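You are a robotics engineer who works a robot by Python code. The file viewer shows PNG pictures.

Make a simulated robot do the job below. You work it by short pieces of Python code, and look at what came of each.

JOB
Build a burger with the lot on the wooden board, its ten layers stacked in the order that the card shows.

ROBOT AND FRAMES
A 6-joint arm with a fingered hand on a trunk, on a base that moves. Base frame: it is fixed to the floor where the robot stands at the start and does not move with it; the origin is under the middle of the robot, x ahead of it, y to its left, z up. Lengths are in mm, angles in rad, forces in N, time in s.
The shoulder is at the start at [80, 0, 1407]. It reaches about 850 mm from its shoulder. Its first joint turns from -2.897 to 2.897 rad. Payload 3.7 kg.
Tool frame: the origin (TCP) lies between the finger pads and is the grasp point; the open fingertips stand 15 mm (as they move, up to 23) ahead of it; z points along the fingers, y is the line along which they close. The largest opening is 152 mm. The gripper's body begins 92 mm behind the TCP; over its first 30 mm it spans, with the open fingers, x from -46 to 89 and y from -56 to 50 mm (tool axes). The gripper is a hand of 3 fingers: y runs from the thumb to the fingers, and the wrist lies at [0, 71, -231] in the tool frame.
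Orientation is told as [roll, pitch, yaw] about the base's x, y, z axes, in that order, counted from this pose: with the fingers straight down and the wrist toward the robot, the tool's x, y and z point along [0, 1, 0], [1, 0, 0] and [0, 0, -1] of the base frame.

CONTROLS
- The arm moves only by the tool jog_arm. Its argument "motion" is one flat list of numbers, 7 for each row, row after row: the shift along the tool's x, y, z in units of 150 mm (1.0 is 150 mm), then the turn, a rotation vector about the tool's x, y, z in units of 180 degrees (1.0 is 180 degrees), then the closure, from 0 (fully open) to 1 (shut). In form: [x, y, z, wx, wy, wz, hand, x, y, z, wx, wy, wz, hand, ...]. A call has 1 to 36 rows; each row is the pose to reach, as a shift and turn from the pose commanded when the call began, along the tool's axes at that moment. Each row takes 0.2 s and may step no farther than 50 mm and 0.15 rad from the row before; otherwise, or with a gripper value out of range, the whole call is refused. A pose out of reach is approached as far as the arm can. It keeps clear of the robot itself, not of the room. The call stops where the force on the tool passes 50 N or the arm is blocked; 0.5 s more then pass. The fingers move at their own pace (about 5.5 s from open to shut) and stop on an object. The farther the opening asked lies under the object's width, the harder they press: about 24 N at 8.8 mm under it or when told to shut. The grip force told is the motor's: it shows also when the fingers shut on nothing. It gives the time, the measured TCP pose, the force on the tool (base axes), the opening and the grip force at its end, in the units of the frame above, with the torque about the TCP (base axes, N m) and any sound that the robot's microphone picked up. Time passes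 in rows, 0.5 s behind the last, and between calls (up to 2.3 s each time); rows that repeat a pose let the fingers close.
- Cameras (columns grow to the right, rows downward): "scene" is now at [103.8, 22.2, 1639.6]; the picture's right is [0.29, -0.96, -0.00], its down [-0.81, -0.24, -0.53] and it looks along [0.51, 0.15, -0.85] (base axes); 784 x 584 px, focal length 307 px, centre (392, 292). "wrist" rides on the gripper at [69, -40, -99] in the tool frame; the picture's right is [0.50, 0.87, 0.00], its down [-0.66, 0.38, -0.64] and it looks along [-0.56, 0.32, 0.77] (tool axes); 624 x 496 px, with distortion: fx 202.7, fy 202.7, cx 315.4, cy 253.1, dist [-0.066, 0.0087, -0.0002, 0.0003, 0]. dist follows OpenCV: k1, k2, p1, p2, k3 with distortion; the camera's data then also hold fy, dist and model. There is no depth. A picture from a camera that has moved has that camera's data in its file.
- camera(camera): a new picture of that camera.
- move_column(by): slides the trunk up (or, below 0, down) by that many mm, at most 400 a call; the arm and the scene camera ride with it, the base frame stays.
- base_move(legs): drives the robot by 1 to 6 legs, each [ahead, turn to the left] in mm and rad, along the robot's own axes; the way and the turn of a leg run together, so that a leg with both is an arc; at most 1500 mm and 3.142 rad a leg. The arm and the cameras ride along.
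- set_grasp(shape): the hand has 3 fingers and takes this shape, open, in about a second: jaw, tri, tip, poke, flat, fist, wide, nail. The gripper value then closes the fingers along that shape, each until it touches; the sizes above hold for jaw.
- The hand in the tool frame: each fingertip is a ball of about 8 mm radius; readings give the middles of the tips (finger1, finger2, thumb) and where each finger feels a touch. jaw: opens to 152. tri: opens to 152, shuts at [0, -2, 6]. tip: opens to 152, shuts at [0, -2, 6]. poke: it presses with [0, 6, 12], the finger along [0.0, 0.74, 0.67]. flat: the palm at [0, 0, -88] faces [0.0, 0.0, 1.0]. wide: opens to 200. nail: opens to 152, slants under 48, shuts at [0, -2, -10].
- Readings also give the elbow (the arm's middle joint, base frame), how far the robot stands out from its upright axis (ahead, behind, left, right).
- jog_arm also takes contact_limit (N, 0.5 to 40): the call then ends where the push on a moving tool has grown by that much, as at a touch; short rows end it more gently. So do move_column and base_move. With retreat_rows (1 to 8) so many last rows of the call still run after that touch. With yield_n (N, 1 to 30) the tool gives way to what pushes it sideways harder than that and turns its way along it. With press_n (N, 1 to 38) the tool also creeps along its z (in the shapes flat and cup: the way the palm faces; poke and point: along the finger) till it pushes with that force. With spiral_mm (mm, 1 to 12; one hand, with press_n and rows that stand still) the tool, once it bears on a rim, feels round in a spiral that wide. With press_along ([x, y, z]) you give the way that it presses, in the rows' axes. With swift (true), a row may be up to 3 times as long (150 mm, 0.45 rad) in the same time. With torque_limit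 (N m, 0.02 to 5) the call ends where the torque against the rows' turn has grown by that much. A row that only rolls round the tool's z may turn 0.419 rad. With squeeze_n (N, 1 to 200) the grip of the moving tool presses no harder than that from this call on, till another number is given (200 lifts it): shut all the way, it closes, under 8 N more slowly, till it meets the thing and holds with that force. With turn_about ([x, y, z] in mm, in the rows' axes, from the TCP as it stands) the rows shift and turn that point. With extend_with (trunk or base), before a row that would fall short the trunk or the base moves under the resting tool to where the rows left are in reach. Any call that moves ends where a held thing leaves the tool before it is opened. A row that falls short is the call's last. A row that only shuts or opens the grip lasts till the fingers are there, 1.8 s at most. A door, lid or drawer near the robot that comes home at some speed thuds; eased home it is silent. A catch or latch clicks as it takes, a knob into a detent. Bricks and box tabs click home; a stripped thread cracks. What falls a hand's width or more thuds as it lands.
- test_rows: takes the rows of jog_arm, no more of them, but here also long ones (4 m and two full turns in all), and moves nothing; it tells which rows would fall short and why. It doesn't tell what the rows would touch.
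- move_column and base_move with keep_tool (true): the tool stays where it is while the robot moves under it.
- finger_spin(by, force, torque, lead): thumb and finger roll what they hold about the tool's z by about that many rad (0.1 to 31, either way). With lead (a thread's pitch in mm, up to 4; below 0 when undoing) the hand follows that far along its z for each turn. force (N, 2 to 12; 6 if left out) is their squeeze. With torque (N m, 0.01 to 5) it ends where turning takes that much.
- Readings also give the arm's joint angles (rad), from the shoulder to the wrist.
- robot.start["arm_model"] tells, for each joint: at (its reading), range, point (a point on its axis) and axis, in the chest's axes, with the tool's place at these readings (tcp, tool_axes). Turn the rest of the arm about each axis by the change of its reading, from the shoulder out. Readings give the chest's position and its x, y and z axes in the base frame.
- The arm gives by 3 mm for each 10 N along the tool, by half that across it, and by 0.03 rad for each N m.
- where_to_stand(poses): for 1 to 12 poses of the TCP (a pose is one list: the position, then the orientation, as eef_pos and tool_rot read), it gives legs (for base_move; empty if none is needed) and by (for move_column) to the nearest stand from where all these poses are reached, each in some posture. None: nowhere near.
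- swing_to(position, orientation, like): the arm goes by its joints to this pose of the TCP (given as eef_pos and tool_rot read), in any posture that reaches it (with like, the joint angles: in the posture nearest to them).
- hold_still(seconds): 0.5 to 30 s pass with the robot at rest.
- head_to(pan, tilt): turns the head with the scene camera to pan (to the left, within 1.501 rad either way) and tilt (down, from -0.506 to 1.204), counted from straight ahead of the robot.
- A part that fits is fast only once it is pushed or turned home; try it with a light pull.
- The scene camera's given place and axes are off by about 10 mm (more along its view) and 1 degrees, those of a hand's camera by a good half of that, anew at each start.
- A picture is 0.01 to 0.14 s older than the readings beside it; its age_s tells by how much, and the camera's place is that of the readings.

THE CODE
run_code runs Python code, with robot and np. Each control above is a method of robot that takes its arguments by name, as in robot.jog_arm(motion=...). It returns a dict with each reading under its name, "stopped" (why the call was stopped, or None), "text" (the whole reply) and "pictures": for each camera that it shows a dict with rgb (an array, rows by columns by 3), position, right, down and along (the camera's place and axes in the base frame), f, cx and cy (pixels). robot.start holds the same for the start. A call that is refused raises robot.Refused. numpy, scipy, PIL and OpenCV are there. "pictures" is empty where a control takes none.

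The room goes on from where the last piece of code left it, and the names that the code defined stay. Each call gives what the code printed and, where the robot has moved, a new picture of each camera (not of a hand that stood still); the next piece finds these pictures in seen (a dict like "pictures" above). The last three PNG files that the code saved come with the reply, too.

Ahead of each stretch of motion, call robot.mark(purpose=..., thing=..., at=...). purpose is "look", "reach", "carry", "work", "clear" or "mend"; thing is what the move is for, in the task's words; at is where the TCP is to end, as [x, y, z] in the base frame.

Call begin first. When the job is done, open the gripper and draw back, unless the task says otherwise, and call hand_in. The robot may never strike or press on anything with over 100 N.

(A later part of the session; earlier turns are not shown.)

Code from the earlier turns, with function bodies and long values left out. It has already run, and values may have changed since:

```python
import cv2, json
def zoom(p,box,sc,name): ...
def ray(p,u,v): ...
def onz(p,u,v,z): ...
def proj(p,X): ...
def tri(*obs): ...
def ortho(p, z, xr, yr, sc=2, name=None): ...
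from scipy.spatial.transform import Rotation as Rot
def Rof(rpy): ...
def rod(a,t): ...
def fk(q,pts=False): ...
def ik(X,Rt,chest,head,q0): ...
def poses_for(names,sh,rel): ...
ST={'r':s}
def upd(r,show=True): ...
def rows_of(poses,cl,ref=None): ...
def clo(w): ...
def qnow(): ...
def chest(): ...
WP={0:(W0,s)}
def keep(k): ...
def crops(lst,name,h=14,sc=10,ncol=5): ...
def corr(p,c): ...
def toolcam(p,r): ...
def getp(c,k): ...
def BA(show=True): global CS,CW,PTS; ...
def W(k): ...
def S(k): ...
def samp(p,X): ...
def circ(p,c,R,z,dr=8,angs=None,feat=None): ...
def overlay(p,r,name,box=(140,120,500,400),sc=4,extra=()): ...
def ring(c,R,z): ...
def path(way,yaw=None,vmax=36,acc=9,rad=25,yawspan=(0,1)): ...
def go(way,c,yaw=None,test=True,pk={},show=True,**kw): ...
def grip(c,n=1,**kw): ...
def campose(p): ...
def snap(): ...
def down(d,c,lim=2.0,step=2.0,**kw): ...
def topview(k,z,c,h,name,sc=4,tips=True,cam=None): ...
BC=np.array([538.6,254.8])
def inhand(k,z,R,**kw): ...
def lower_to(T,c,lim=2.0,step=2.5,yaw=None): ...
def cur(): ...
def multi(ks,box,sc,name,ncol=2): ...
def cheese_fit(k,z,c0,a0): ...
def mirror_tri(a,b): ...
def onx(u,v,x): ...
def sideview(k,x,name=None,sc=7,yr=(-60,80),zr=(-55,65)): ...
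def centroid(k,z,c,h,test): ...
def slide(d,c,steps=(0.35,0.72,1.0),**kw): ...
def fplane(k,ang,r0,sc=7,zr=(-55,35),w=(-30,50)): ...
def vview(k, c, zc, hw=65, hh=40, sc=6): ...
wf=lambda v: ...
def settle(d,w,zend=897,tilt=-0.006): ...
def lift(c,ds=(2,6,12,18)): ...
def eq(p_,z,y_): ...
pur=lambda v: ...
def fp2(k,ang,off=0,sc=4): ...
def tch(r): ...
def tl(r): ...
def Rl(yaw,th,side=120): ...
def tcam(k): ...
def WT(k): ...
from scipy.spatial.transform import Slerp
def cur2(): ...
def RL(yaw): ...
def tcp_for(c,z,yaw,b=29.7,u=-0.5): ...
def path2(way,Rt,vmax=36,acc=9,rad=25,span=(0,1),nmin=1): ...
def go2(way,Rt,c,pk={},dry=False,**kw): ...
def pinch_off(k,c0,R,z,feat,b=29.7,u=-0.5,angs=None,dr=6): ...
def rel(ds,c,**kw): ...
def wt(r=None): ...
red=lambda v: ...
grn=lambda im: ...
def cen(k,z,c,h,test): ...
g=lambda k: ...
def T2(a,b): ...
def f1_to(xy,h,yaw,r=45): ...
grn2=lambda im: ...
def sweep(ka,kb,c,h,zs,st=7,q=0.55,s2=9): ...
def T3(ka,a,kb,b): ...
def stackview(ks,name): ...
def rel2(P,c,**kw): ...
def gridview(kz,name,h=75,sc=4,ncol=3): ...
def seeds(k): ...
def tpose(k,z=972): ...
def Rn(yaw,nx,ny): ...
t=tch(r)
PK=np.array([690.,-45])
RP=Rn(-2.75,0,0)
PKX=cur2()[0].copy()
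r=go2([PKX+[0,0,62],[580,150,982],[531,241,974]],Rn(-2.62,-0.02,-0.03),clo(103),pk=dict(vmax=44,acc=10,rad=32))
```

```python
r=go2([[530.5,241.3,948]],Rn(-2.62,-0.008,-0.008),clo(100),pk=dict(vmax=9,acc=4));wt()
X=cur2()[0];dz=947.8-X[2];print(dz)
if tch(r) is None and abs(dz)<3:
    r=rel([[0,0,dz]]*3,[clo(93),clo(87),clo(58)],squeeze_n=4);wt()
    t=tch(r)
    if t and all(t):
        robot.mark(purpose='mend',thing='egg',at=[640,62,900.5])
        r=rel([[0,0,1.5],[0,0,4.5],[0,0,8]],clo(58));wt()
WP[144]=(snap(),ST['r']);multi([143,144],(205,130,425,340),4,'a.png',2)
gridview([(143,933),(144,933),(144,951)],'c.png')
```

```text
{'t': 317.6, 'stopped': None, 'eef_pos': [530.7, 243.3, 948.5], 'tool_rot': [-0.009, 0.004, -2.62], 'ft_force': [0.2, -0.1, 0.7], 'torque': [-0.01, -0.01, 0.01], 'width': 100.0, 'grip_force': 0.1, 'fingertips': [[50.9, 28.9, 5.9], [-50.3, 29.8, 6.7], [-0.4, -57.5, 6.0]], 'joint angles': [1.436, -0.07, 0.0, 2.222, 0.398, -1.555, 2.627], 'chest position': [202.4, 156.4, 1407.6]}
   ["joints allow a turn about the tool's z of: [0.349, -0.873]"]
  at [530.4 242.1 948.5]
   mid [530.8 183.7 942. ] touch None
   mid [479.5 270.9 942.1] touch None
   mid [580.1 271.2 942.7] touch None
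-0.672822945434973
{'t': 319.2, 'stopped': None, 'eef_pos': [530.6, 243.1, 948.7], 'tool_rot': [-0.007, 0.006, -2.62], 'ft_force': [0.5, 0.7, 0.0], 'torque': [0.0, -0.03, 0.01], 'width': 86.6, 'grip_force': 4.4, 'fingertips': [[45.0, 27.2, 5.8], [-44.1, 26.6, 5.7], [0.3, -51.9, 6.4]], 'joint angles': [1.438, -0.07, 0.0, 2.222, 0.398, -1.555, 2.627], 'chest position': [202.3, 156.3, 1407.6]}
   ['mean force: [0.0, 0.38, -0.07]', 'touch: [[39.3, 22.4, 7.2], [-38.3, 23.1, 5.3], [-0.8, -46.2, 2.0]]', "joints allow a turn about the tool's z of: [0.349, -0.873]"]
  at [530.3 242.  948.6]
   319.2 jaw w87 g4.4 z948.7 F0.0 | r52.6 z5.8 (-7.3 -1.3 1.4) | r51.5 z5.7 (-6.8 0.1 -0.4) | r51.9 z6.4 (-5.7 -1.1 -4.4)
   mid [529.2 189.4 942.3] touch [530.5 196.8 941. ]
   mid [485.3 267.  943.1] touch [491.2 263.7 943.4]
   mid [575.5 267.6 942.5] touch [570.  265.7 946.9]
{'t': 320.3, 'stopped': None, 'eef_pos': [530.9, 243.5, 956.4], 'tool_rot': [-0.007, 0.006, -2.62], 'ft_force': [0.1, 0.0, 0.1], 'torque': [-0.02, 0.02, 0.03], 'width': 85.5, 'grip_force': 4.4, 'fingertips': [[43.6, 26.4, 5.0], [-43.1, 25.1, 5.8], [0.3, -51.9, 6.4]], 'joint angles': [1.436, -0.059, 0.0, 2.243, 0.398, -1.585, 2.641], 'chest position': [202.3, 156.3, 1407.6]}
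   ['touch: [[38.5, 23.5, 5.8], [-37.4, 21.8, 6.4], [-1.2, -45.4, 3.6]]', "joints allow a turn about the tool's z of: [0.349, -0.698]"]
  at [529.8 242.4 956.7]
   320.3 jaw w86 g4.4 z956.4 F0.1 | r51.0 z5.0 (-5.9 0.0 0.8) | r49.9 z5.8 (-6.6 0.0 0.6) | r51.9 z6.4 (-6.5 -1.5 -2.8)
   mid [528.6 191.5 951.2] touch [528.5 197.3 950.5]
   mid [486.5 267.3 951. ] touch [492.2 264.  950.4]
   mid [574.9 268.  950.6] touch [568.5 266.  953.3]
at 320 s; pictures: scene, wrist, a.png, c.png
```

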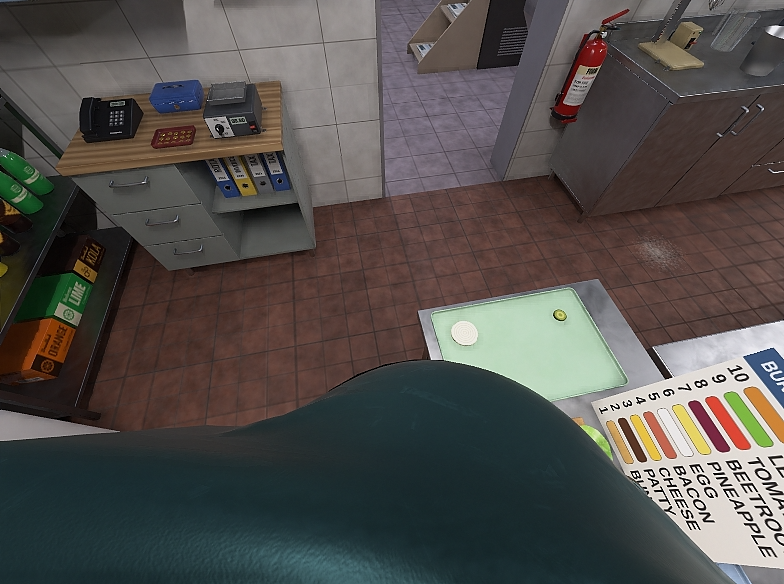

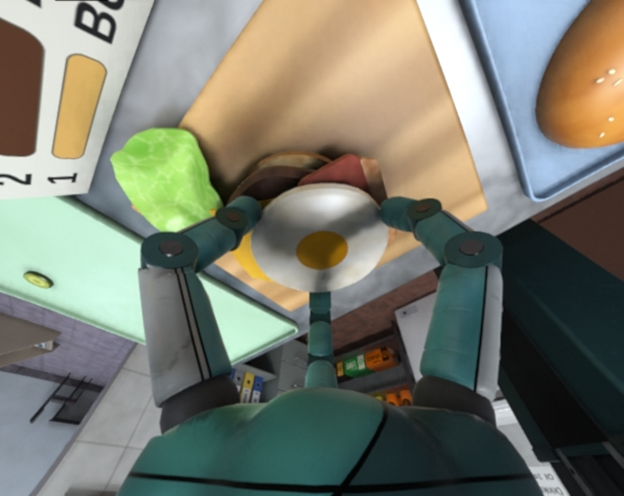

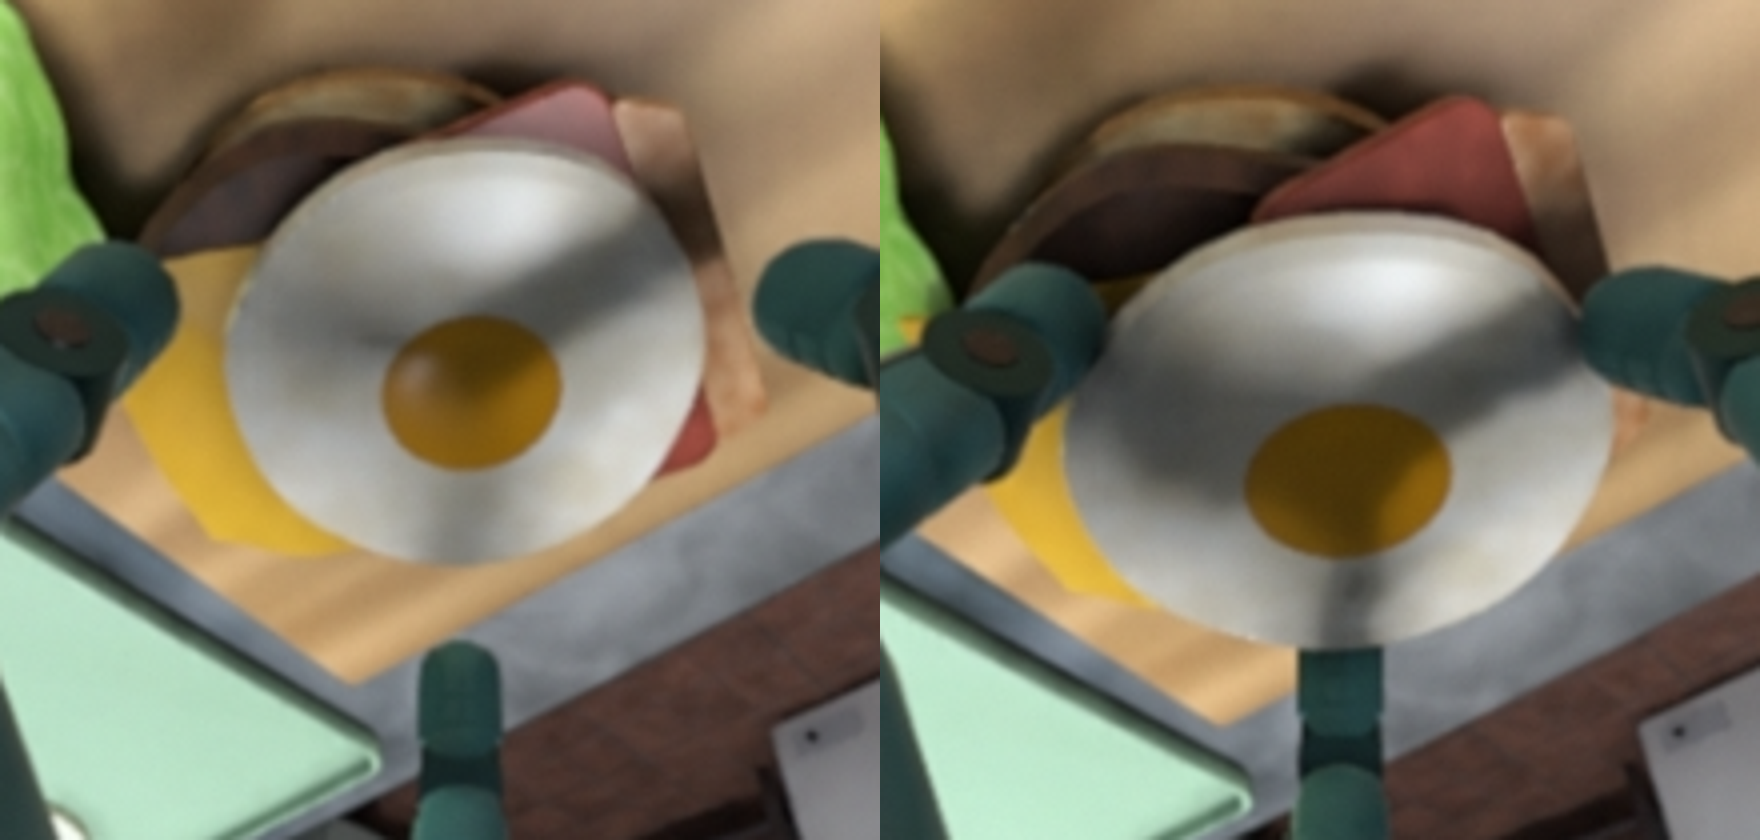

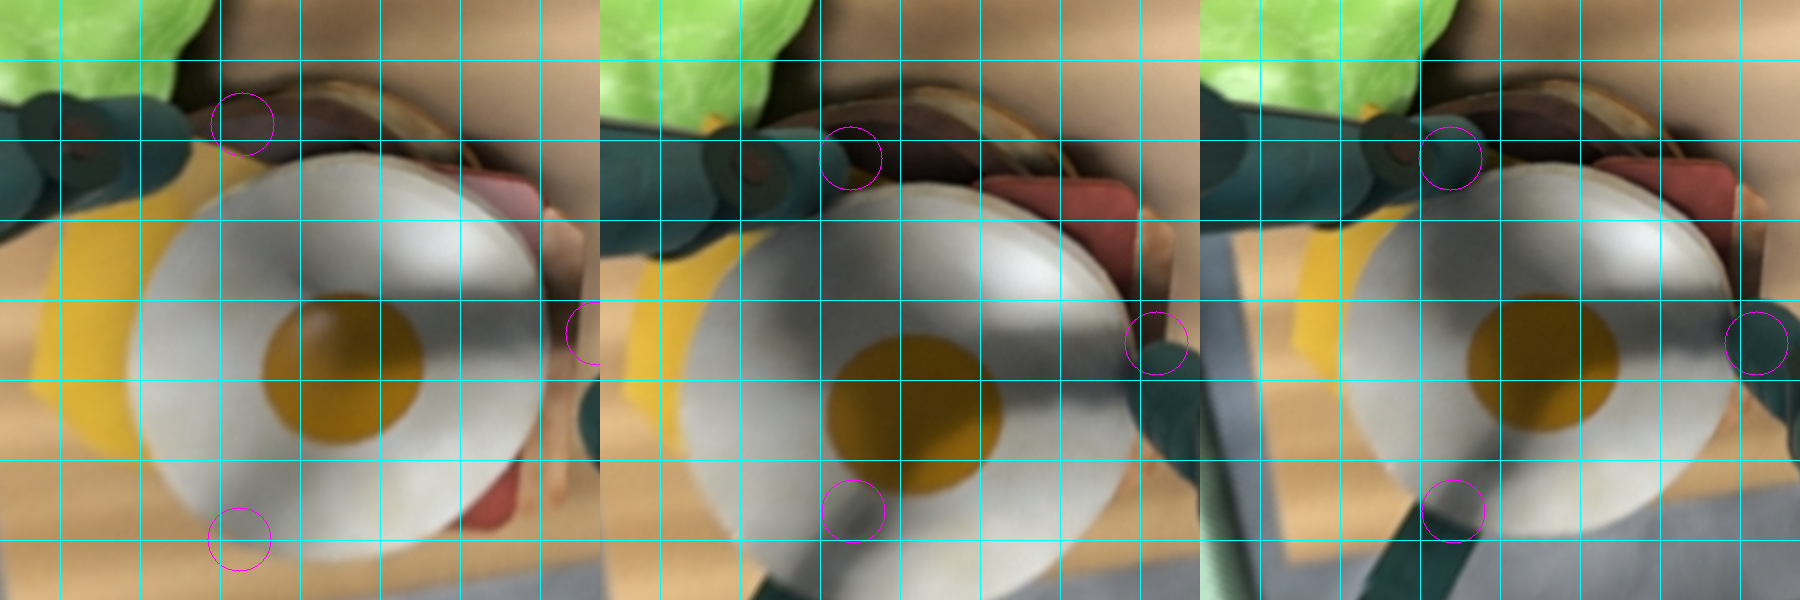

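```python
import inspect
print(cur2())
r=robot.camera(camera='wrist')
from PIL import Image
Image.fromarray(r['pictures']['wrist']['rgb']).resize((1872,1488),Image.BICUBIC).save('w.png')
print(r['text'])
```

```text
(array([529.75057374, 242.36174929, 956.67163691]), array([[ 0.49760161, -0.86740435,  0.00152451],
       [-0.86737867, -0.49757147,  0.00876839],
       [-0.00684719, -0.00568549, -0.99996039]]))
taken
at 320 s; pictures: w.png
```

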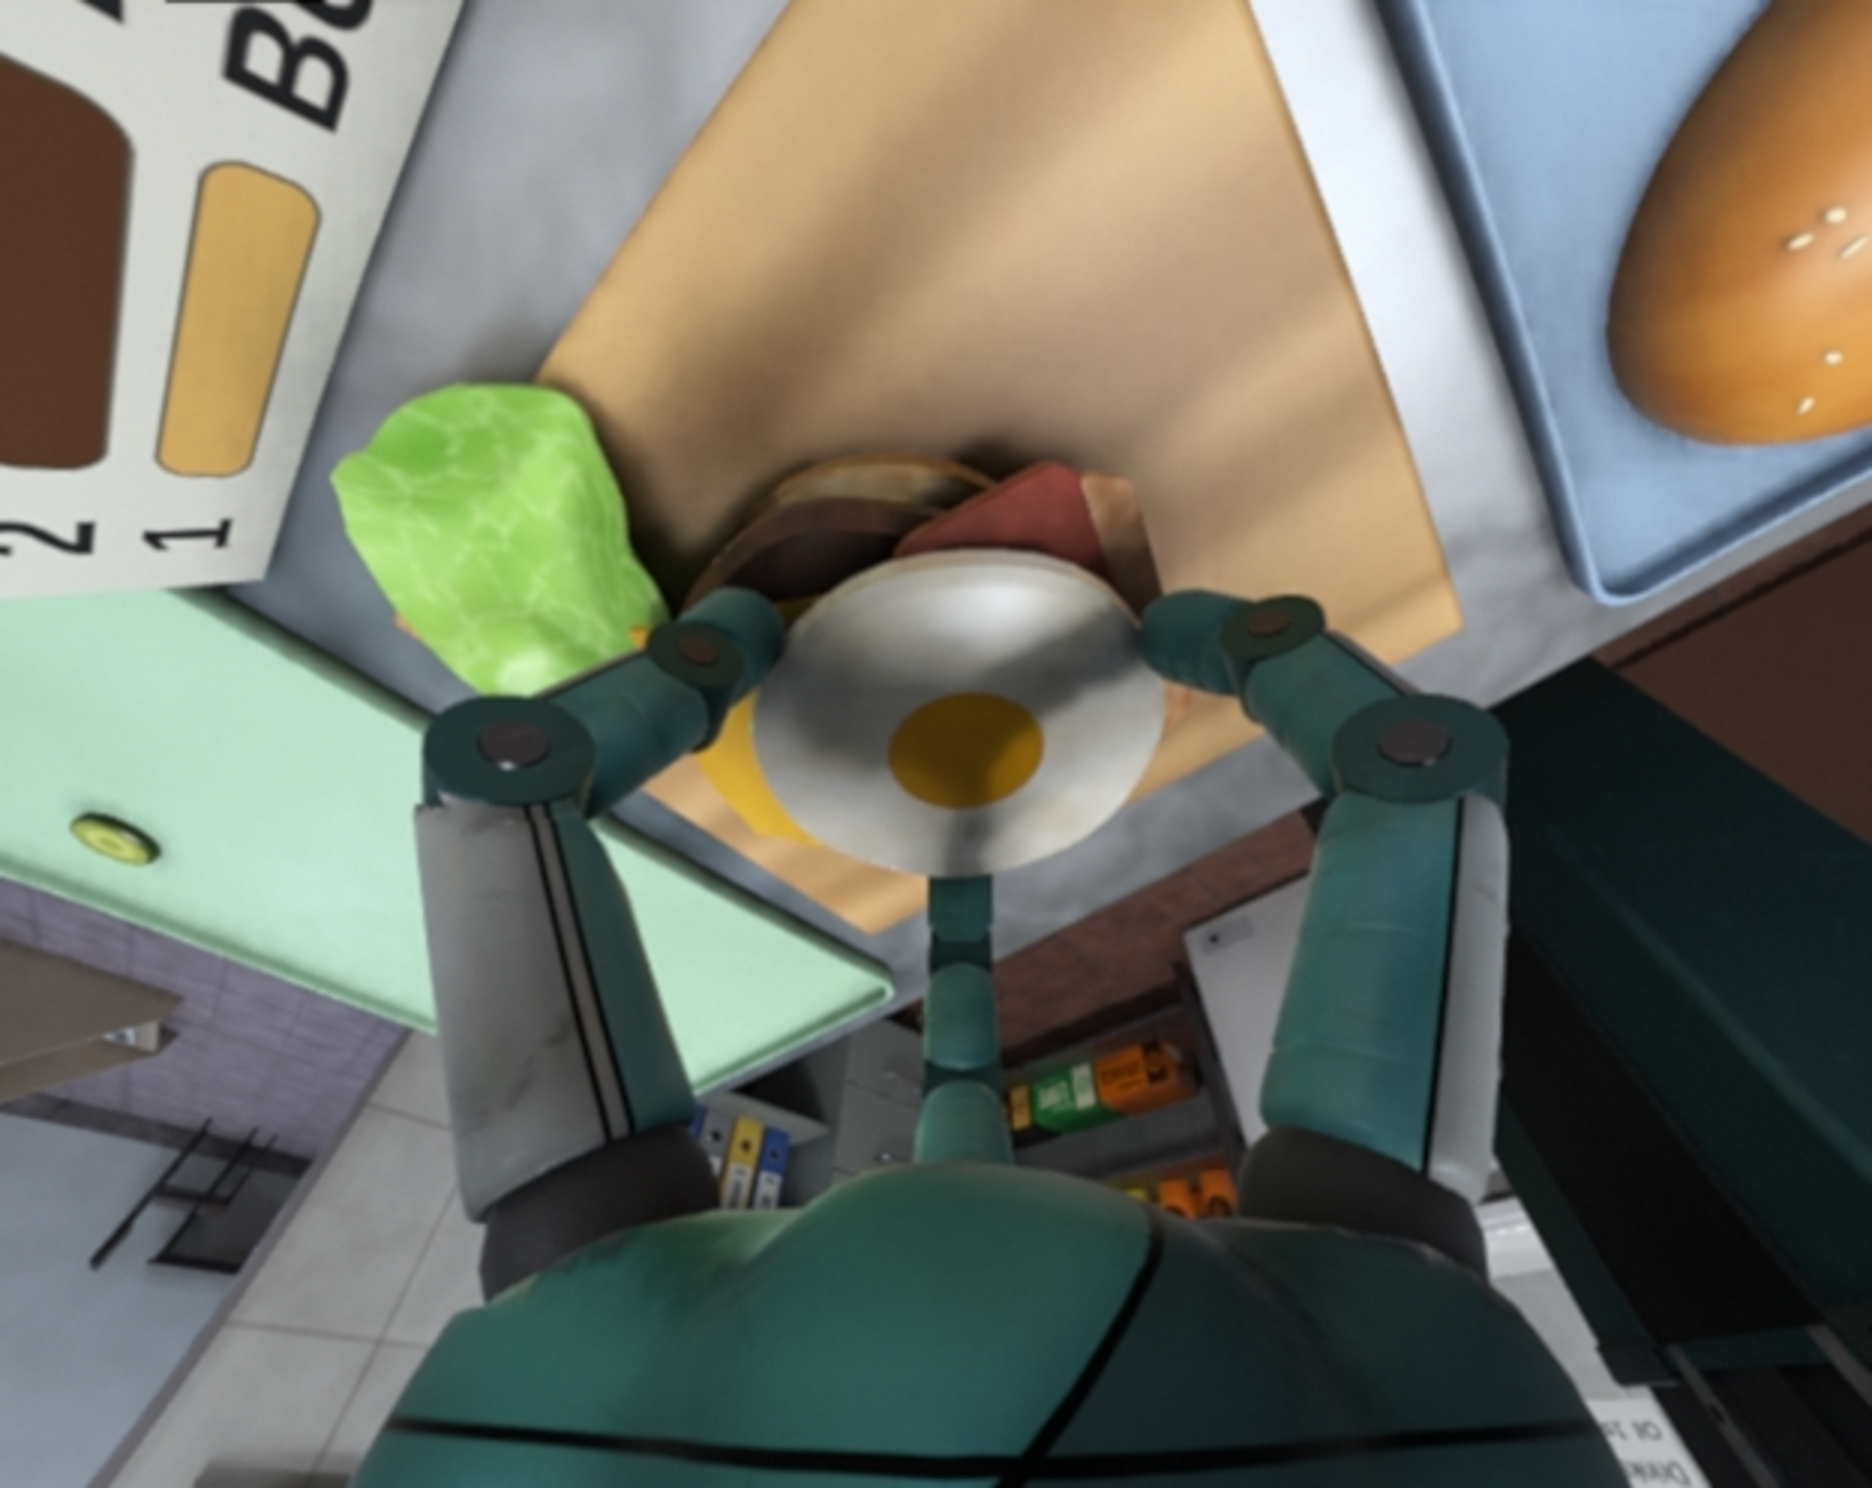

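```python
WP[145]=(snap(),ST['r'])
for k in range(138,146): 
    if k in WP: print(k,campose(WP[k][0])[0].round(1),np.round(WP[k][1]['tool_rot'],3),WP[k][1].get('width'),WP[k][1].get('t'))
multi([141,142,143,145],(200,120,440,320),4,'m.png',2)
wt()
print(ST['r']['text'])
```

```text
138 [531.6 240.9 957.9] [ 0.017  0.011 -2.623] 77.5 302.3
139 [532.  239.  956.7] [-0.049  0.056 -2.615] 90.6 304.1
140 [528.2 237.  972.7] [ 0.019 -0.015 -2.625] 74.5 306.7
141 [689.5 -45.9 910.9] [ 0.000e+00 -1.000e-03 -2.748e+00] 74.5 310.1
142 [691.3 -45.9 900.1] [ 5.000e-03 -1.000e-03 -2.744e+00] 74.4 311.9
143 [531.1 239.5 974.3] [-0.016  0.033 -2.624] 103.3 316.3
144 [529.  241.6 956.9] [-0.007  0.006 -2.62 ] 85.5 320.3
145 [529.  241.6 956.9] [-0.007  0.006 -2.62 ] 85.5 320.3
   mid [528.6 191.5 951.2] touch [528.5 197.3 950.5]
   mid [486.5 267.3 951. ] touch [492.2 264.  950.4]
   mid [574.9 268.  950.6] touch [568.5 266.  953.3]
t: 320.3
eef_pos: [530.9, 243.5, 956.4]
tool_rot: [-0.007, 0.006, -2.62]
ft_force: [0.1, 0.0, 0.1]
torque: [-0.02, 0.02, 0.03]
width: 85.5
grip_force: 4.4
shape: jaw
fingertips: [[43.6, 26.4, 5.0], [-43.1, 25.1, 5.8], [0.3, -51.9, 6.4]]
touch: [[38.5, 23.5, 5.8], [-37.4, 21.8, 6.4], [-1.2, -45.4, 3.6]]
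joint angles: [1.436, -0.059, 0.0, 2.243, 0.398, -1.585, 2.641]
elbow: [232.3, 235.6, 1062.2]
joints allow a turn about the tool's z of: [0.349, -0.698]
trunk travel left (down, up): [-767.0, 73.0]
robot x, y, heading: [202.6, 157.8, 1.323]
stands out: [268.0, 268.0, 304.0, 405.0]
chest position: [202.3, 156.3, 1407.6]
chest axes: [[0.2439, 0.9698, 0.0], [-0.9698, 0.2439, 0.0001], [0.0001, 0.0, 1.0]]
head pan, tilt: [0.293, 1.011]
at 320 s; pictures: m.png
```

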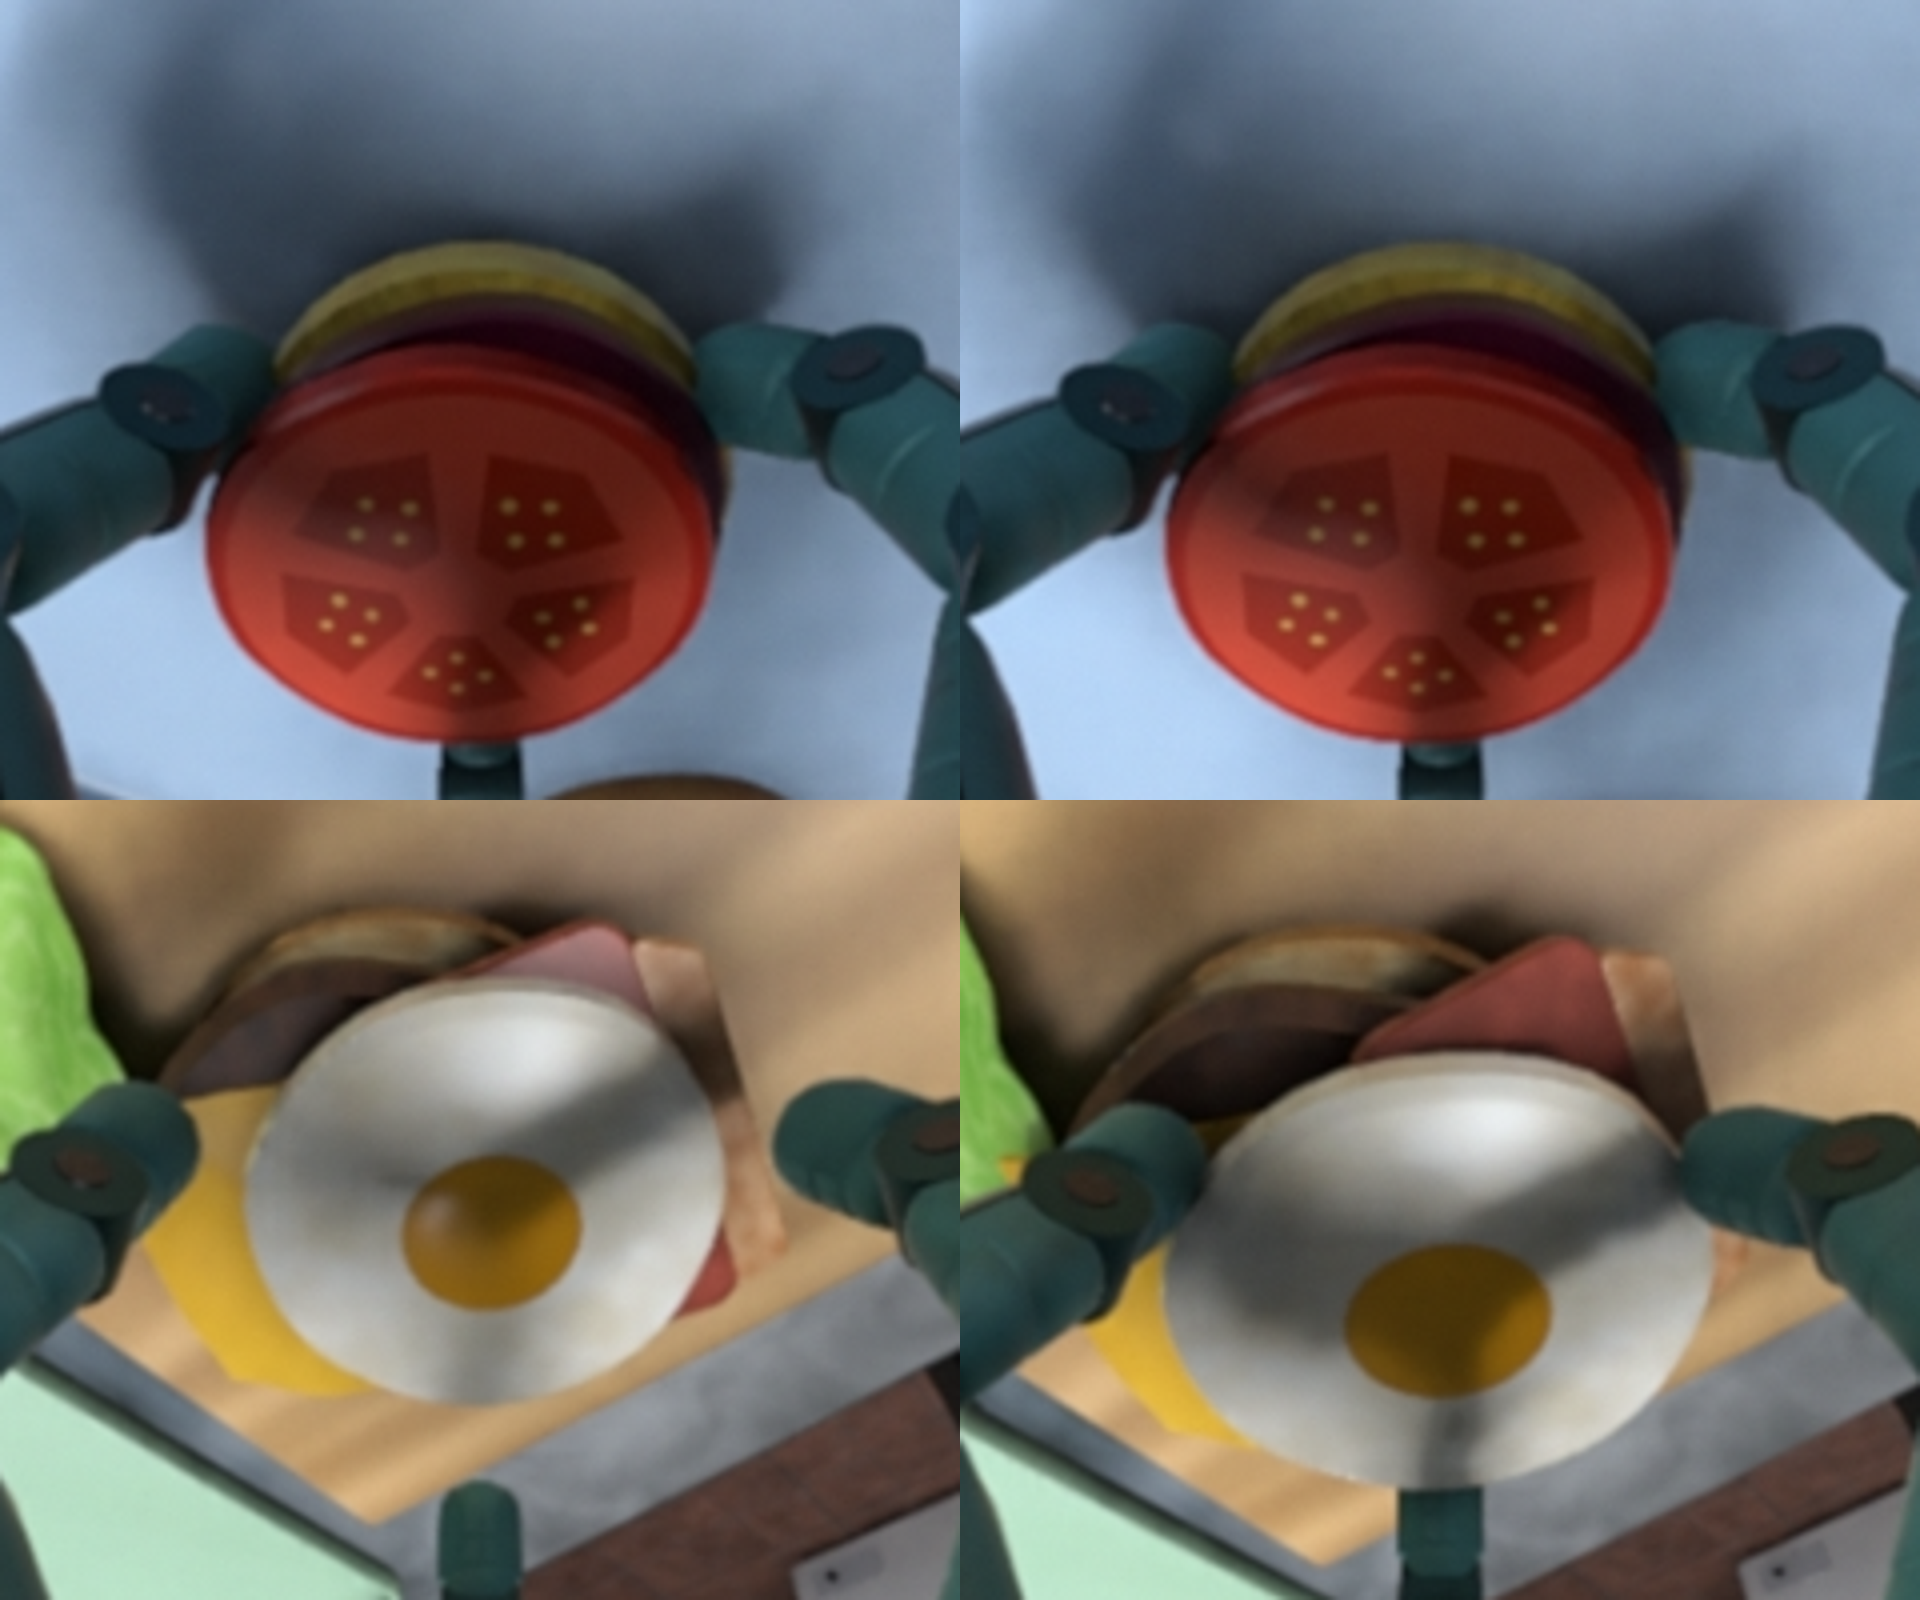

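```python
def zoomg(k,box,sc,step=10):
    im=np.array(Image.fromarray(WP[k][0]['rgb']).crop(box).resize(((box[2]-box[0])*sc,(box[3]-box[1])*sc),Image.BICUBIC))
    for u in range((box[0]//step+1)*step,box[2],step):
        x=int((u+0.5-box[0])*sc);cv2.line(im,(x,0),(x,8),(0,255,255),1);cv2.putText(im,str(u),(x-12,22),0,0.4,(0,255,255),1)
        for v in range((box[1]//step+1)*step,box[3],step):
            y=int((v+0.5-box[1])*sc);cv2.circle(im,(x,y),1,(0,255,255),-1)
    for v in range((box[1]//step+1)*step,box[3],step):
        y=int((v+0.5-box[1])*sc);cv2.putText(im,str(v),(2,y+4),0,0.4,(0,255,255),1)
    return im
Image.fromarray(np.hstack([zoomg(143,(285,135,410,260),8),zoomg(145,(285,135,410,260),8)])).save('m.png')
gridview([(143,936),(145,936)],'g.png',h=90,sc=5,ncol=2)
```

```text
at 320 s; pictures: m.png, g.png
```

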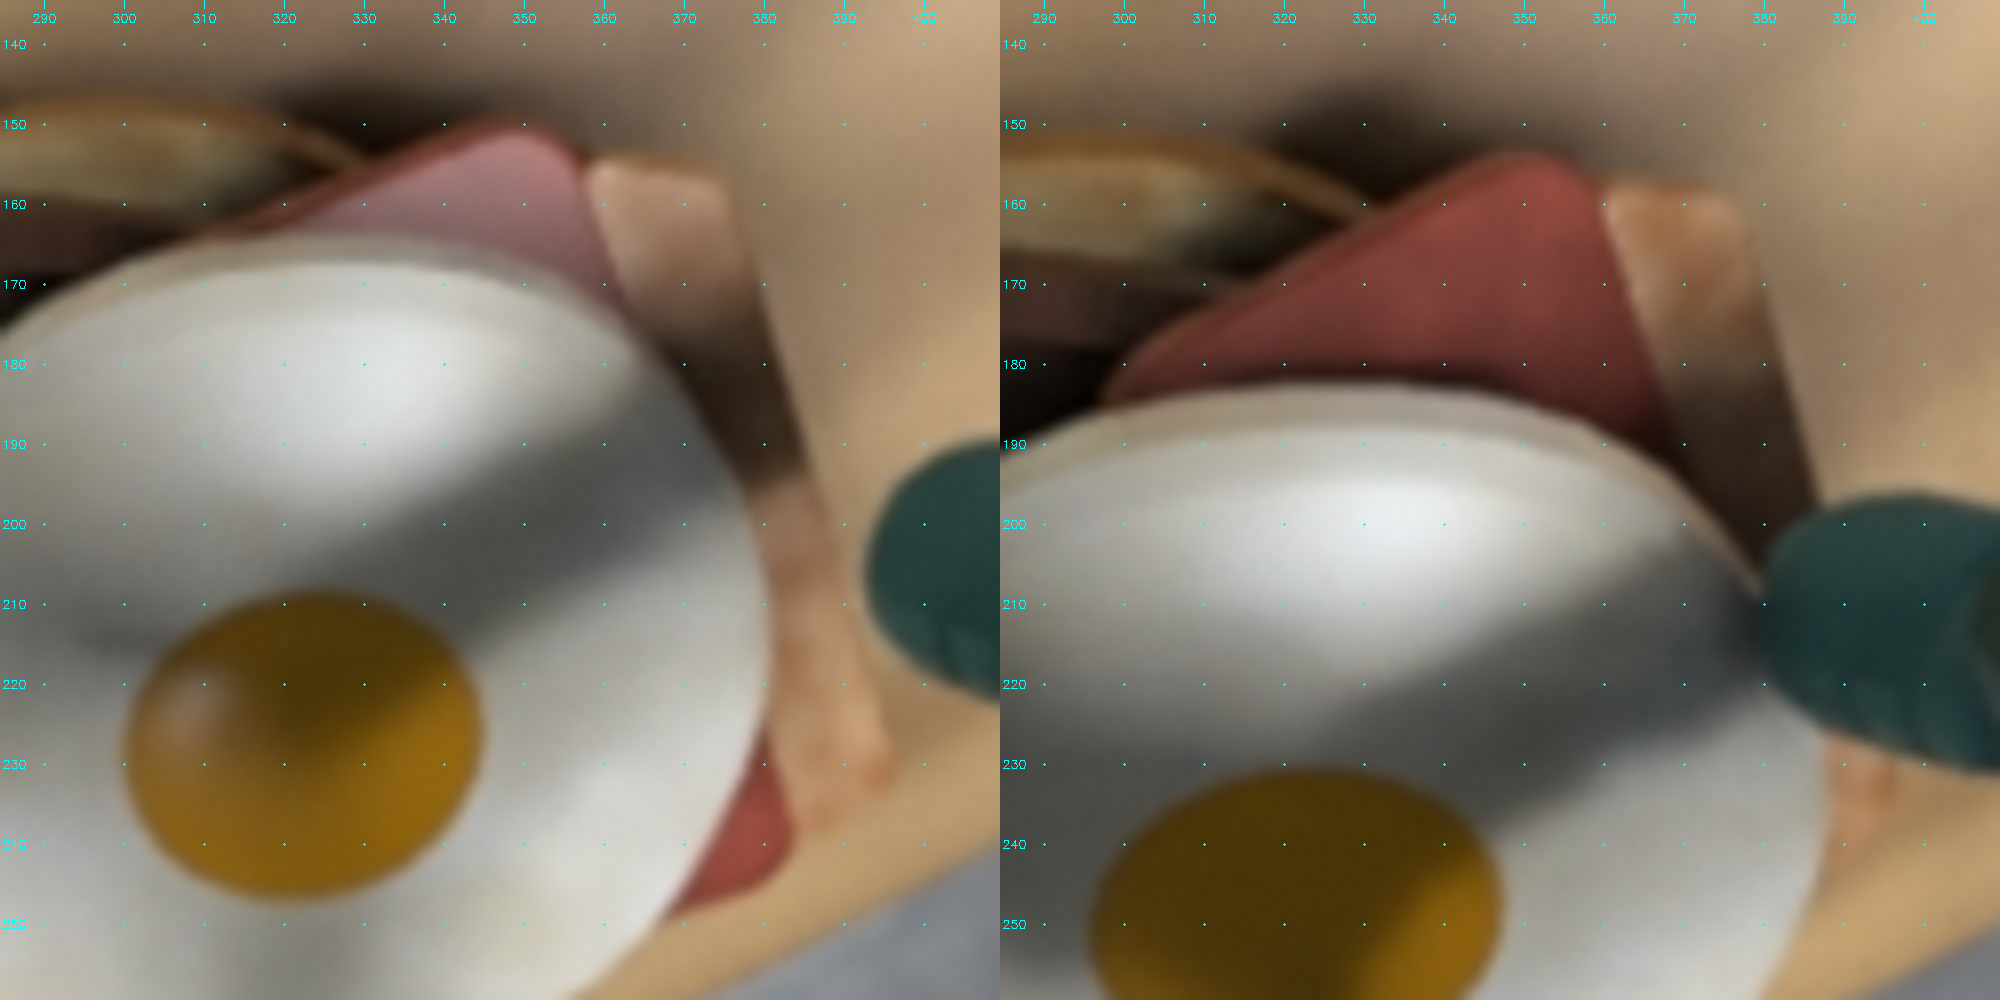

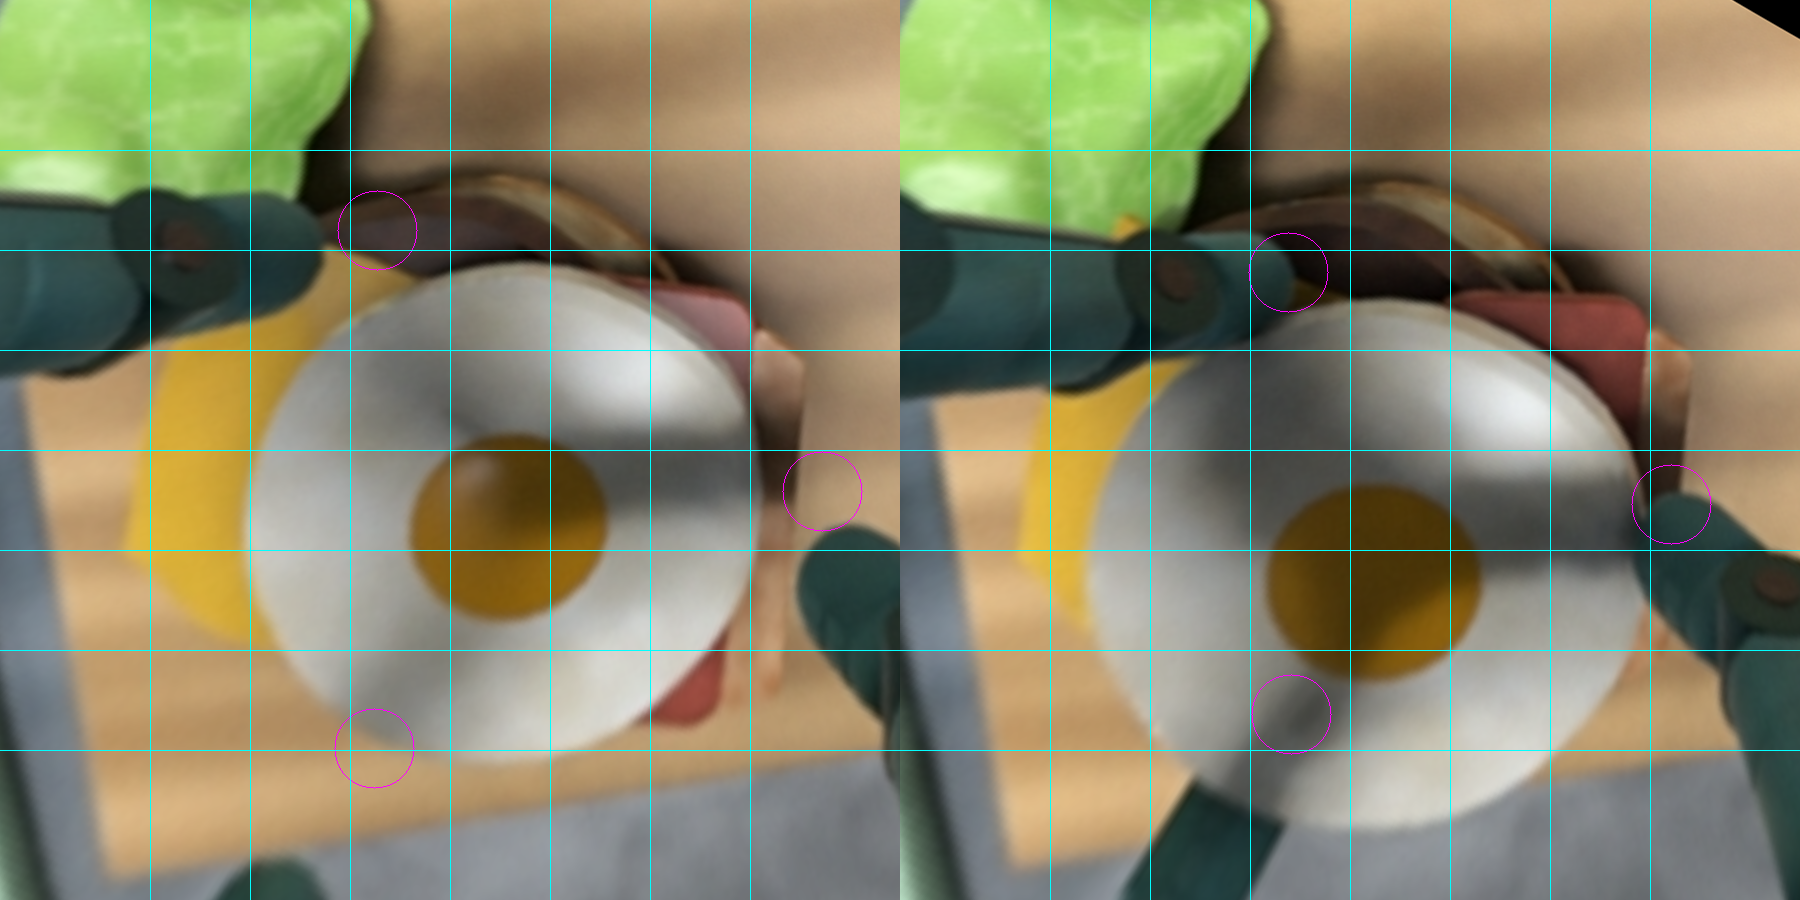

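```python
fa=[(358,154.5),(375,157),(397,231),(348,149.5)];fb=[(359.5,158),(377,159.5),(397.5,232),(350,153)]
for a,b in zip(fa,fb):
    P=onz(WT(143),*a,935.5)
    o,d=ray(WT(145),*b);d=d/np.linalg.norm(d)
    t=np.dot(P[:2]-o[:2],d[:2])/np.dot(d[:2],d[:2]);Q=o+t*d
    print((P-np.r_[BC,0]).round(1),(Q-np.r_[BC,0]).round(1), (onz(WT(145),*b,935.5)-np.r_[BC,0]).round(1))
print(WT(145)['position']-np.r_[BC,0],WT(143)['position']-np.r_[BC,0])
# static check: board corner
print(onz(WT(143),200+375/4,120+(1522-800)/4,896),onz(WT(145),200+(1325-960)/4,120+(1563-800)/4,896))
print([ (k,campose(WP[k][0])[0].round(0).tolist()) for k in WP if 30<k<62])
```

```text
[ 24.5 -61.7 935.5] [ 24.3 -59.8 934.7] [ 24.6 -59.8 935.5]
[ 17.5 -71.  935.5] [ 16.9 -69.1 931.1] [ 18.6 -68.6 935.5]
[-48.1 -66.2 935.5] [-48.2 -64.8 924.8] [-39.4 -64.  935.5]
[ 30.7 -57.2 935.5] [ 30.6 -56.1 937.9] [ 30.  -56.1 935.5]
[  65.84760153  -55.42115423 1063.30650896] [  65.90269275  -59.88768826 1081.20272164]
[411.36929869 355.83222135 896.        ] [408.19527318 358.19439049 896.        ]
[(31, [394.0, 479.0, 948.0]), (32, [538.0, 251.0, 960.0]), (33, [538.0, 257.0, 944.0]), (34, [537.0, 256.0, 949.0]), (35, [537.0, 256.0, 949.0]), (36, [751.0, 89.0, 913.0]), (37, [750.0, 90.0, 900.0]), (38, [750.0, 91.0, 924.0]), (39, [750.0, 91.0, 924.0]), (40, [749.0, 93.0, 900.0]), (41, [752.0, 94.0, 901.0]), (42, [750.0, 93.0, 901.0]), (43, [750.0, 93.0, 900.0]), (44, [750.0, 94.0, 905.0]), (45, [750.0, 94.0, 905.0]), (46, [746.0, 96.0, 901.0]), (47, [747.0, 96.0, 901.0]), (48, [746.0, 96.0, 897.0]), (49, [746.0, 96.0, 897.0]), (50, [742.0, 97.0, 900.0]), (51, [741.0, 94.0, 893.0]), (52, [741.0, 94.0, 893.0]), (53, [742.0, 93.0, 906.0]), (54, [514.0, 254.0, 960.0]), (55, [513.0, 255.0, 941.0]), (56, [510.0, 255.0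, 956.0]), (57, [555.0, -118.0, 912.0]), (58, [555.0, -114.0, 901.0]), (59, [539.0, 253.0, 961.0]), (60, [538.0, 256.0, 951.0]), (61, [804.0, -28.0, 918.0])]
at 320 s; pictures: none, as the robot has not moved
```

```python
a=topview(39,890,(750,91),70,None,6,cam=WT(39));b=topview(56,936,BC,70,None,6,cam=WT(56))
for im in (a,b):
    n=70*6
    for g_ in range(-60,61,20): cv2.line(im,(n+g_*6,0),(n+g_*6,2*n),(0,255,255),1);cv2.line(im,(0,n+g_*6),(2*n,n+g_*6),(0,255,255),1)
Image.fromarray(np.hstack([a,b])).save('g.png')
multi([39,53,54,56],(200,120,440,320),4,'m.png',2)
```

```text
at 320 s; pictures: g.png, m.png
```

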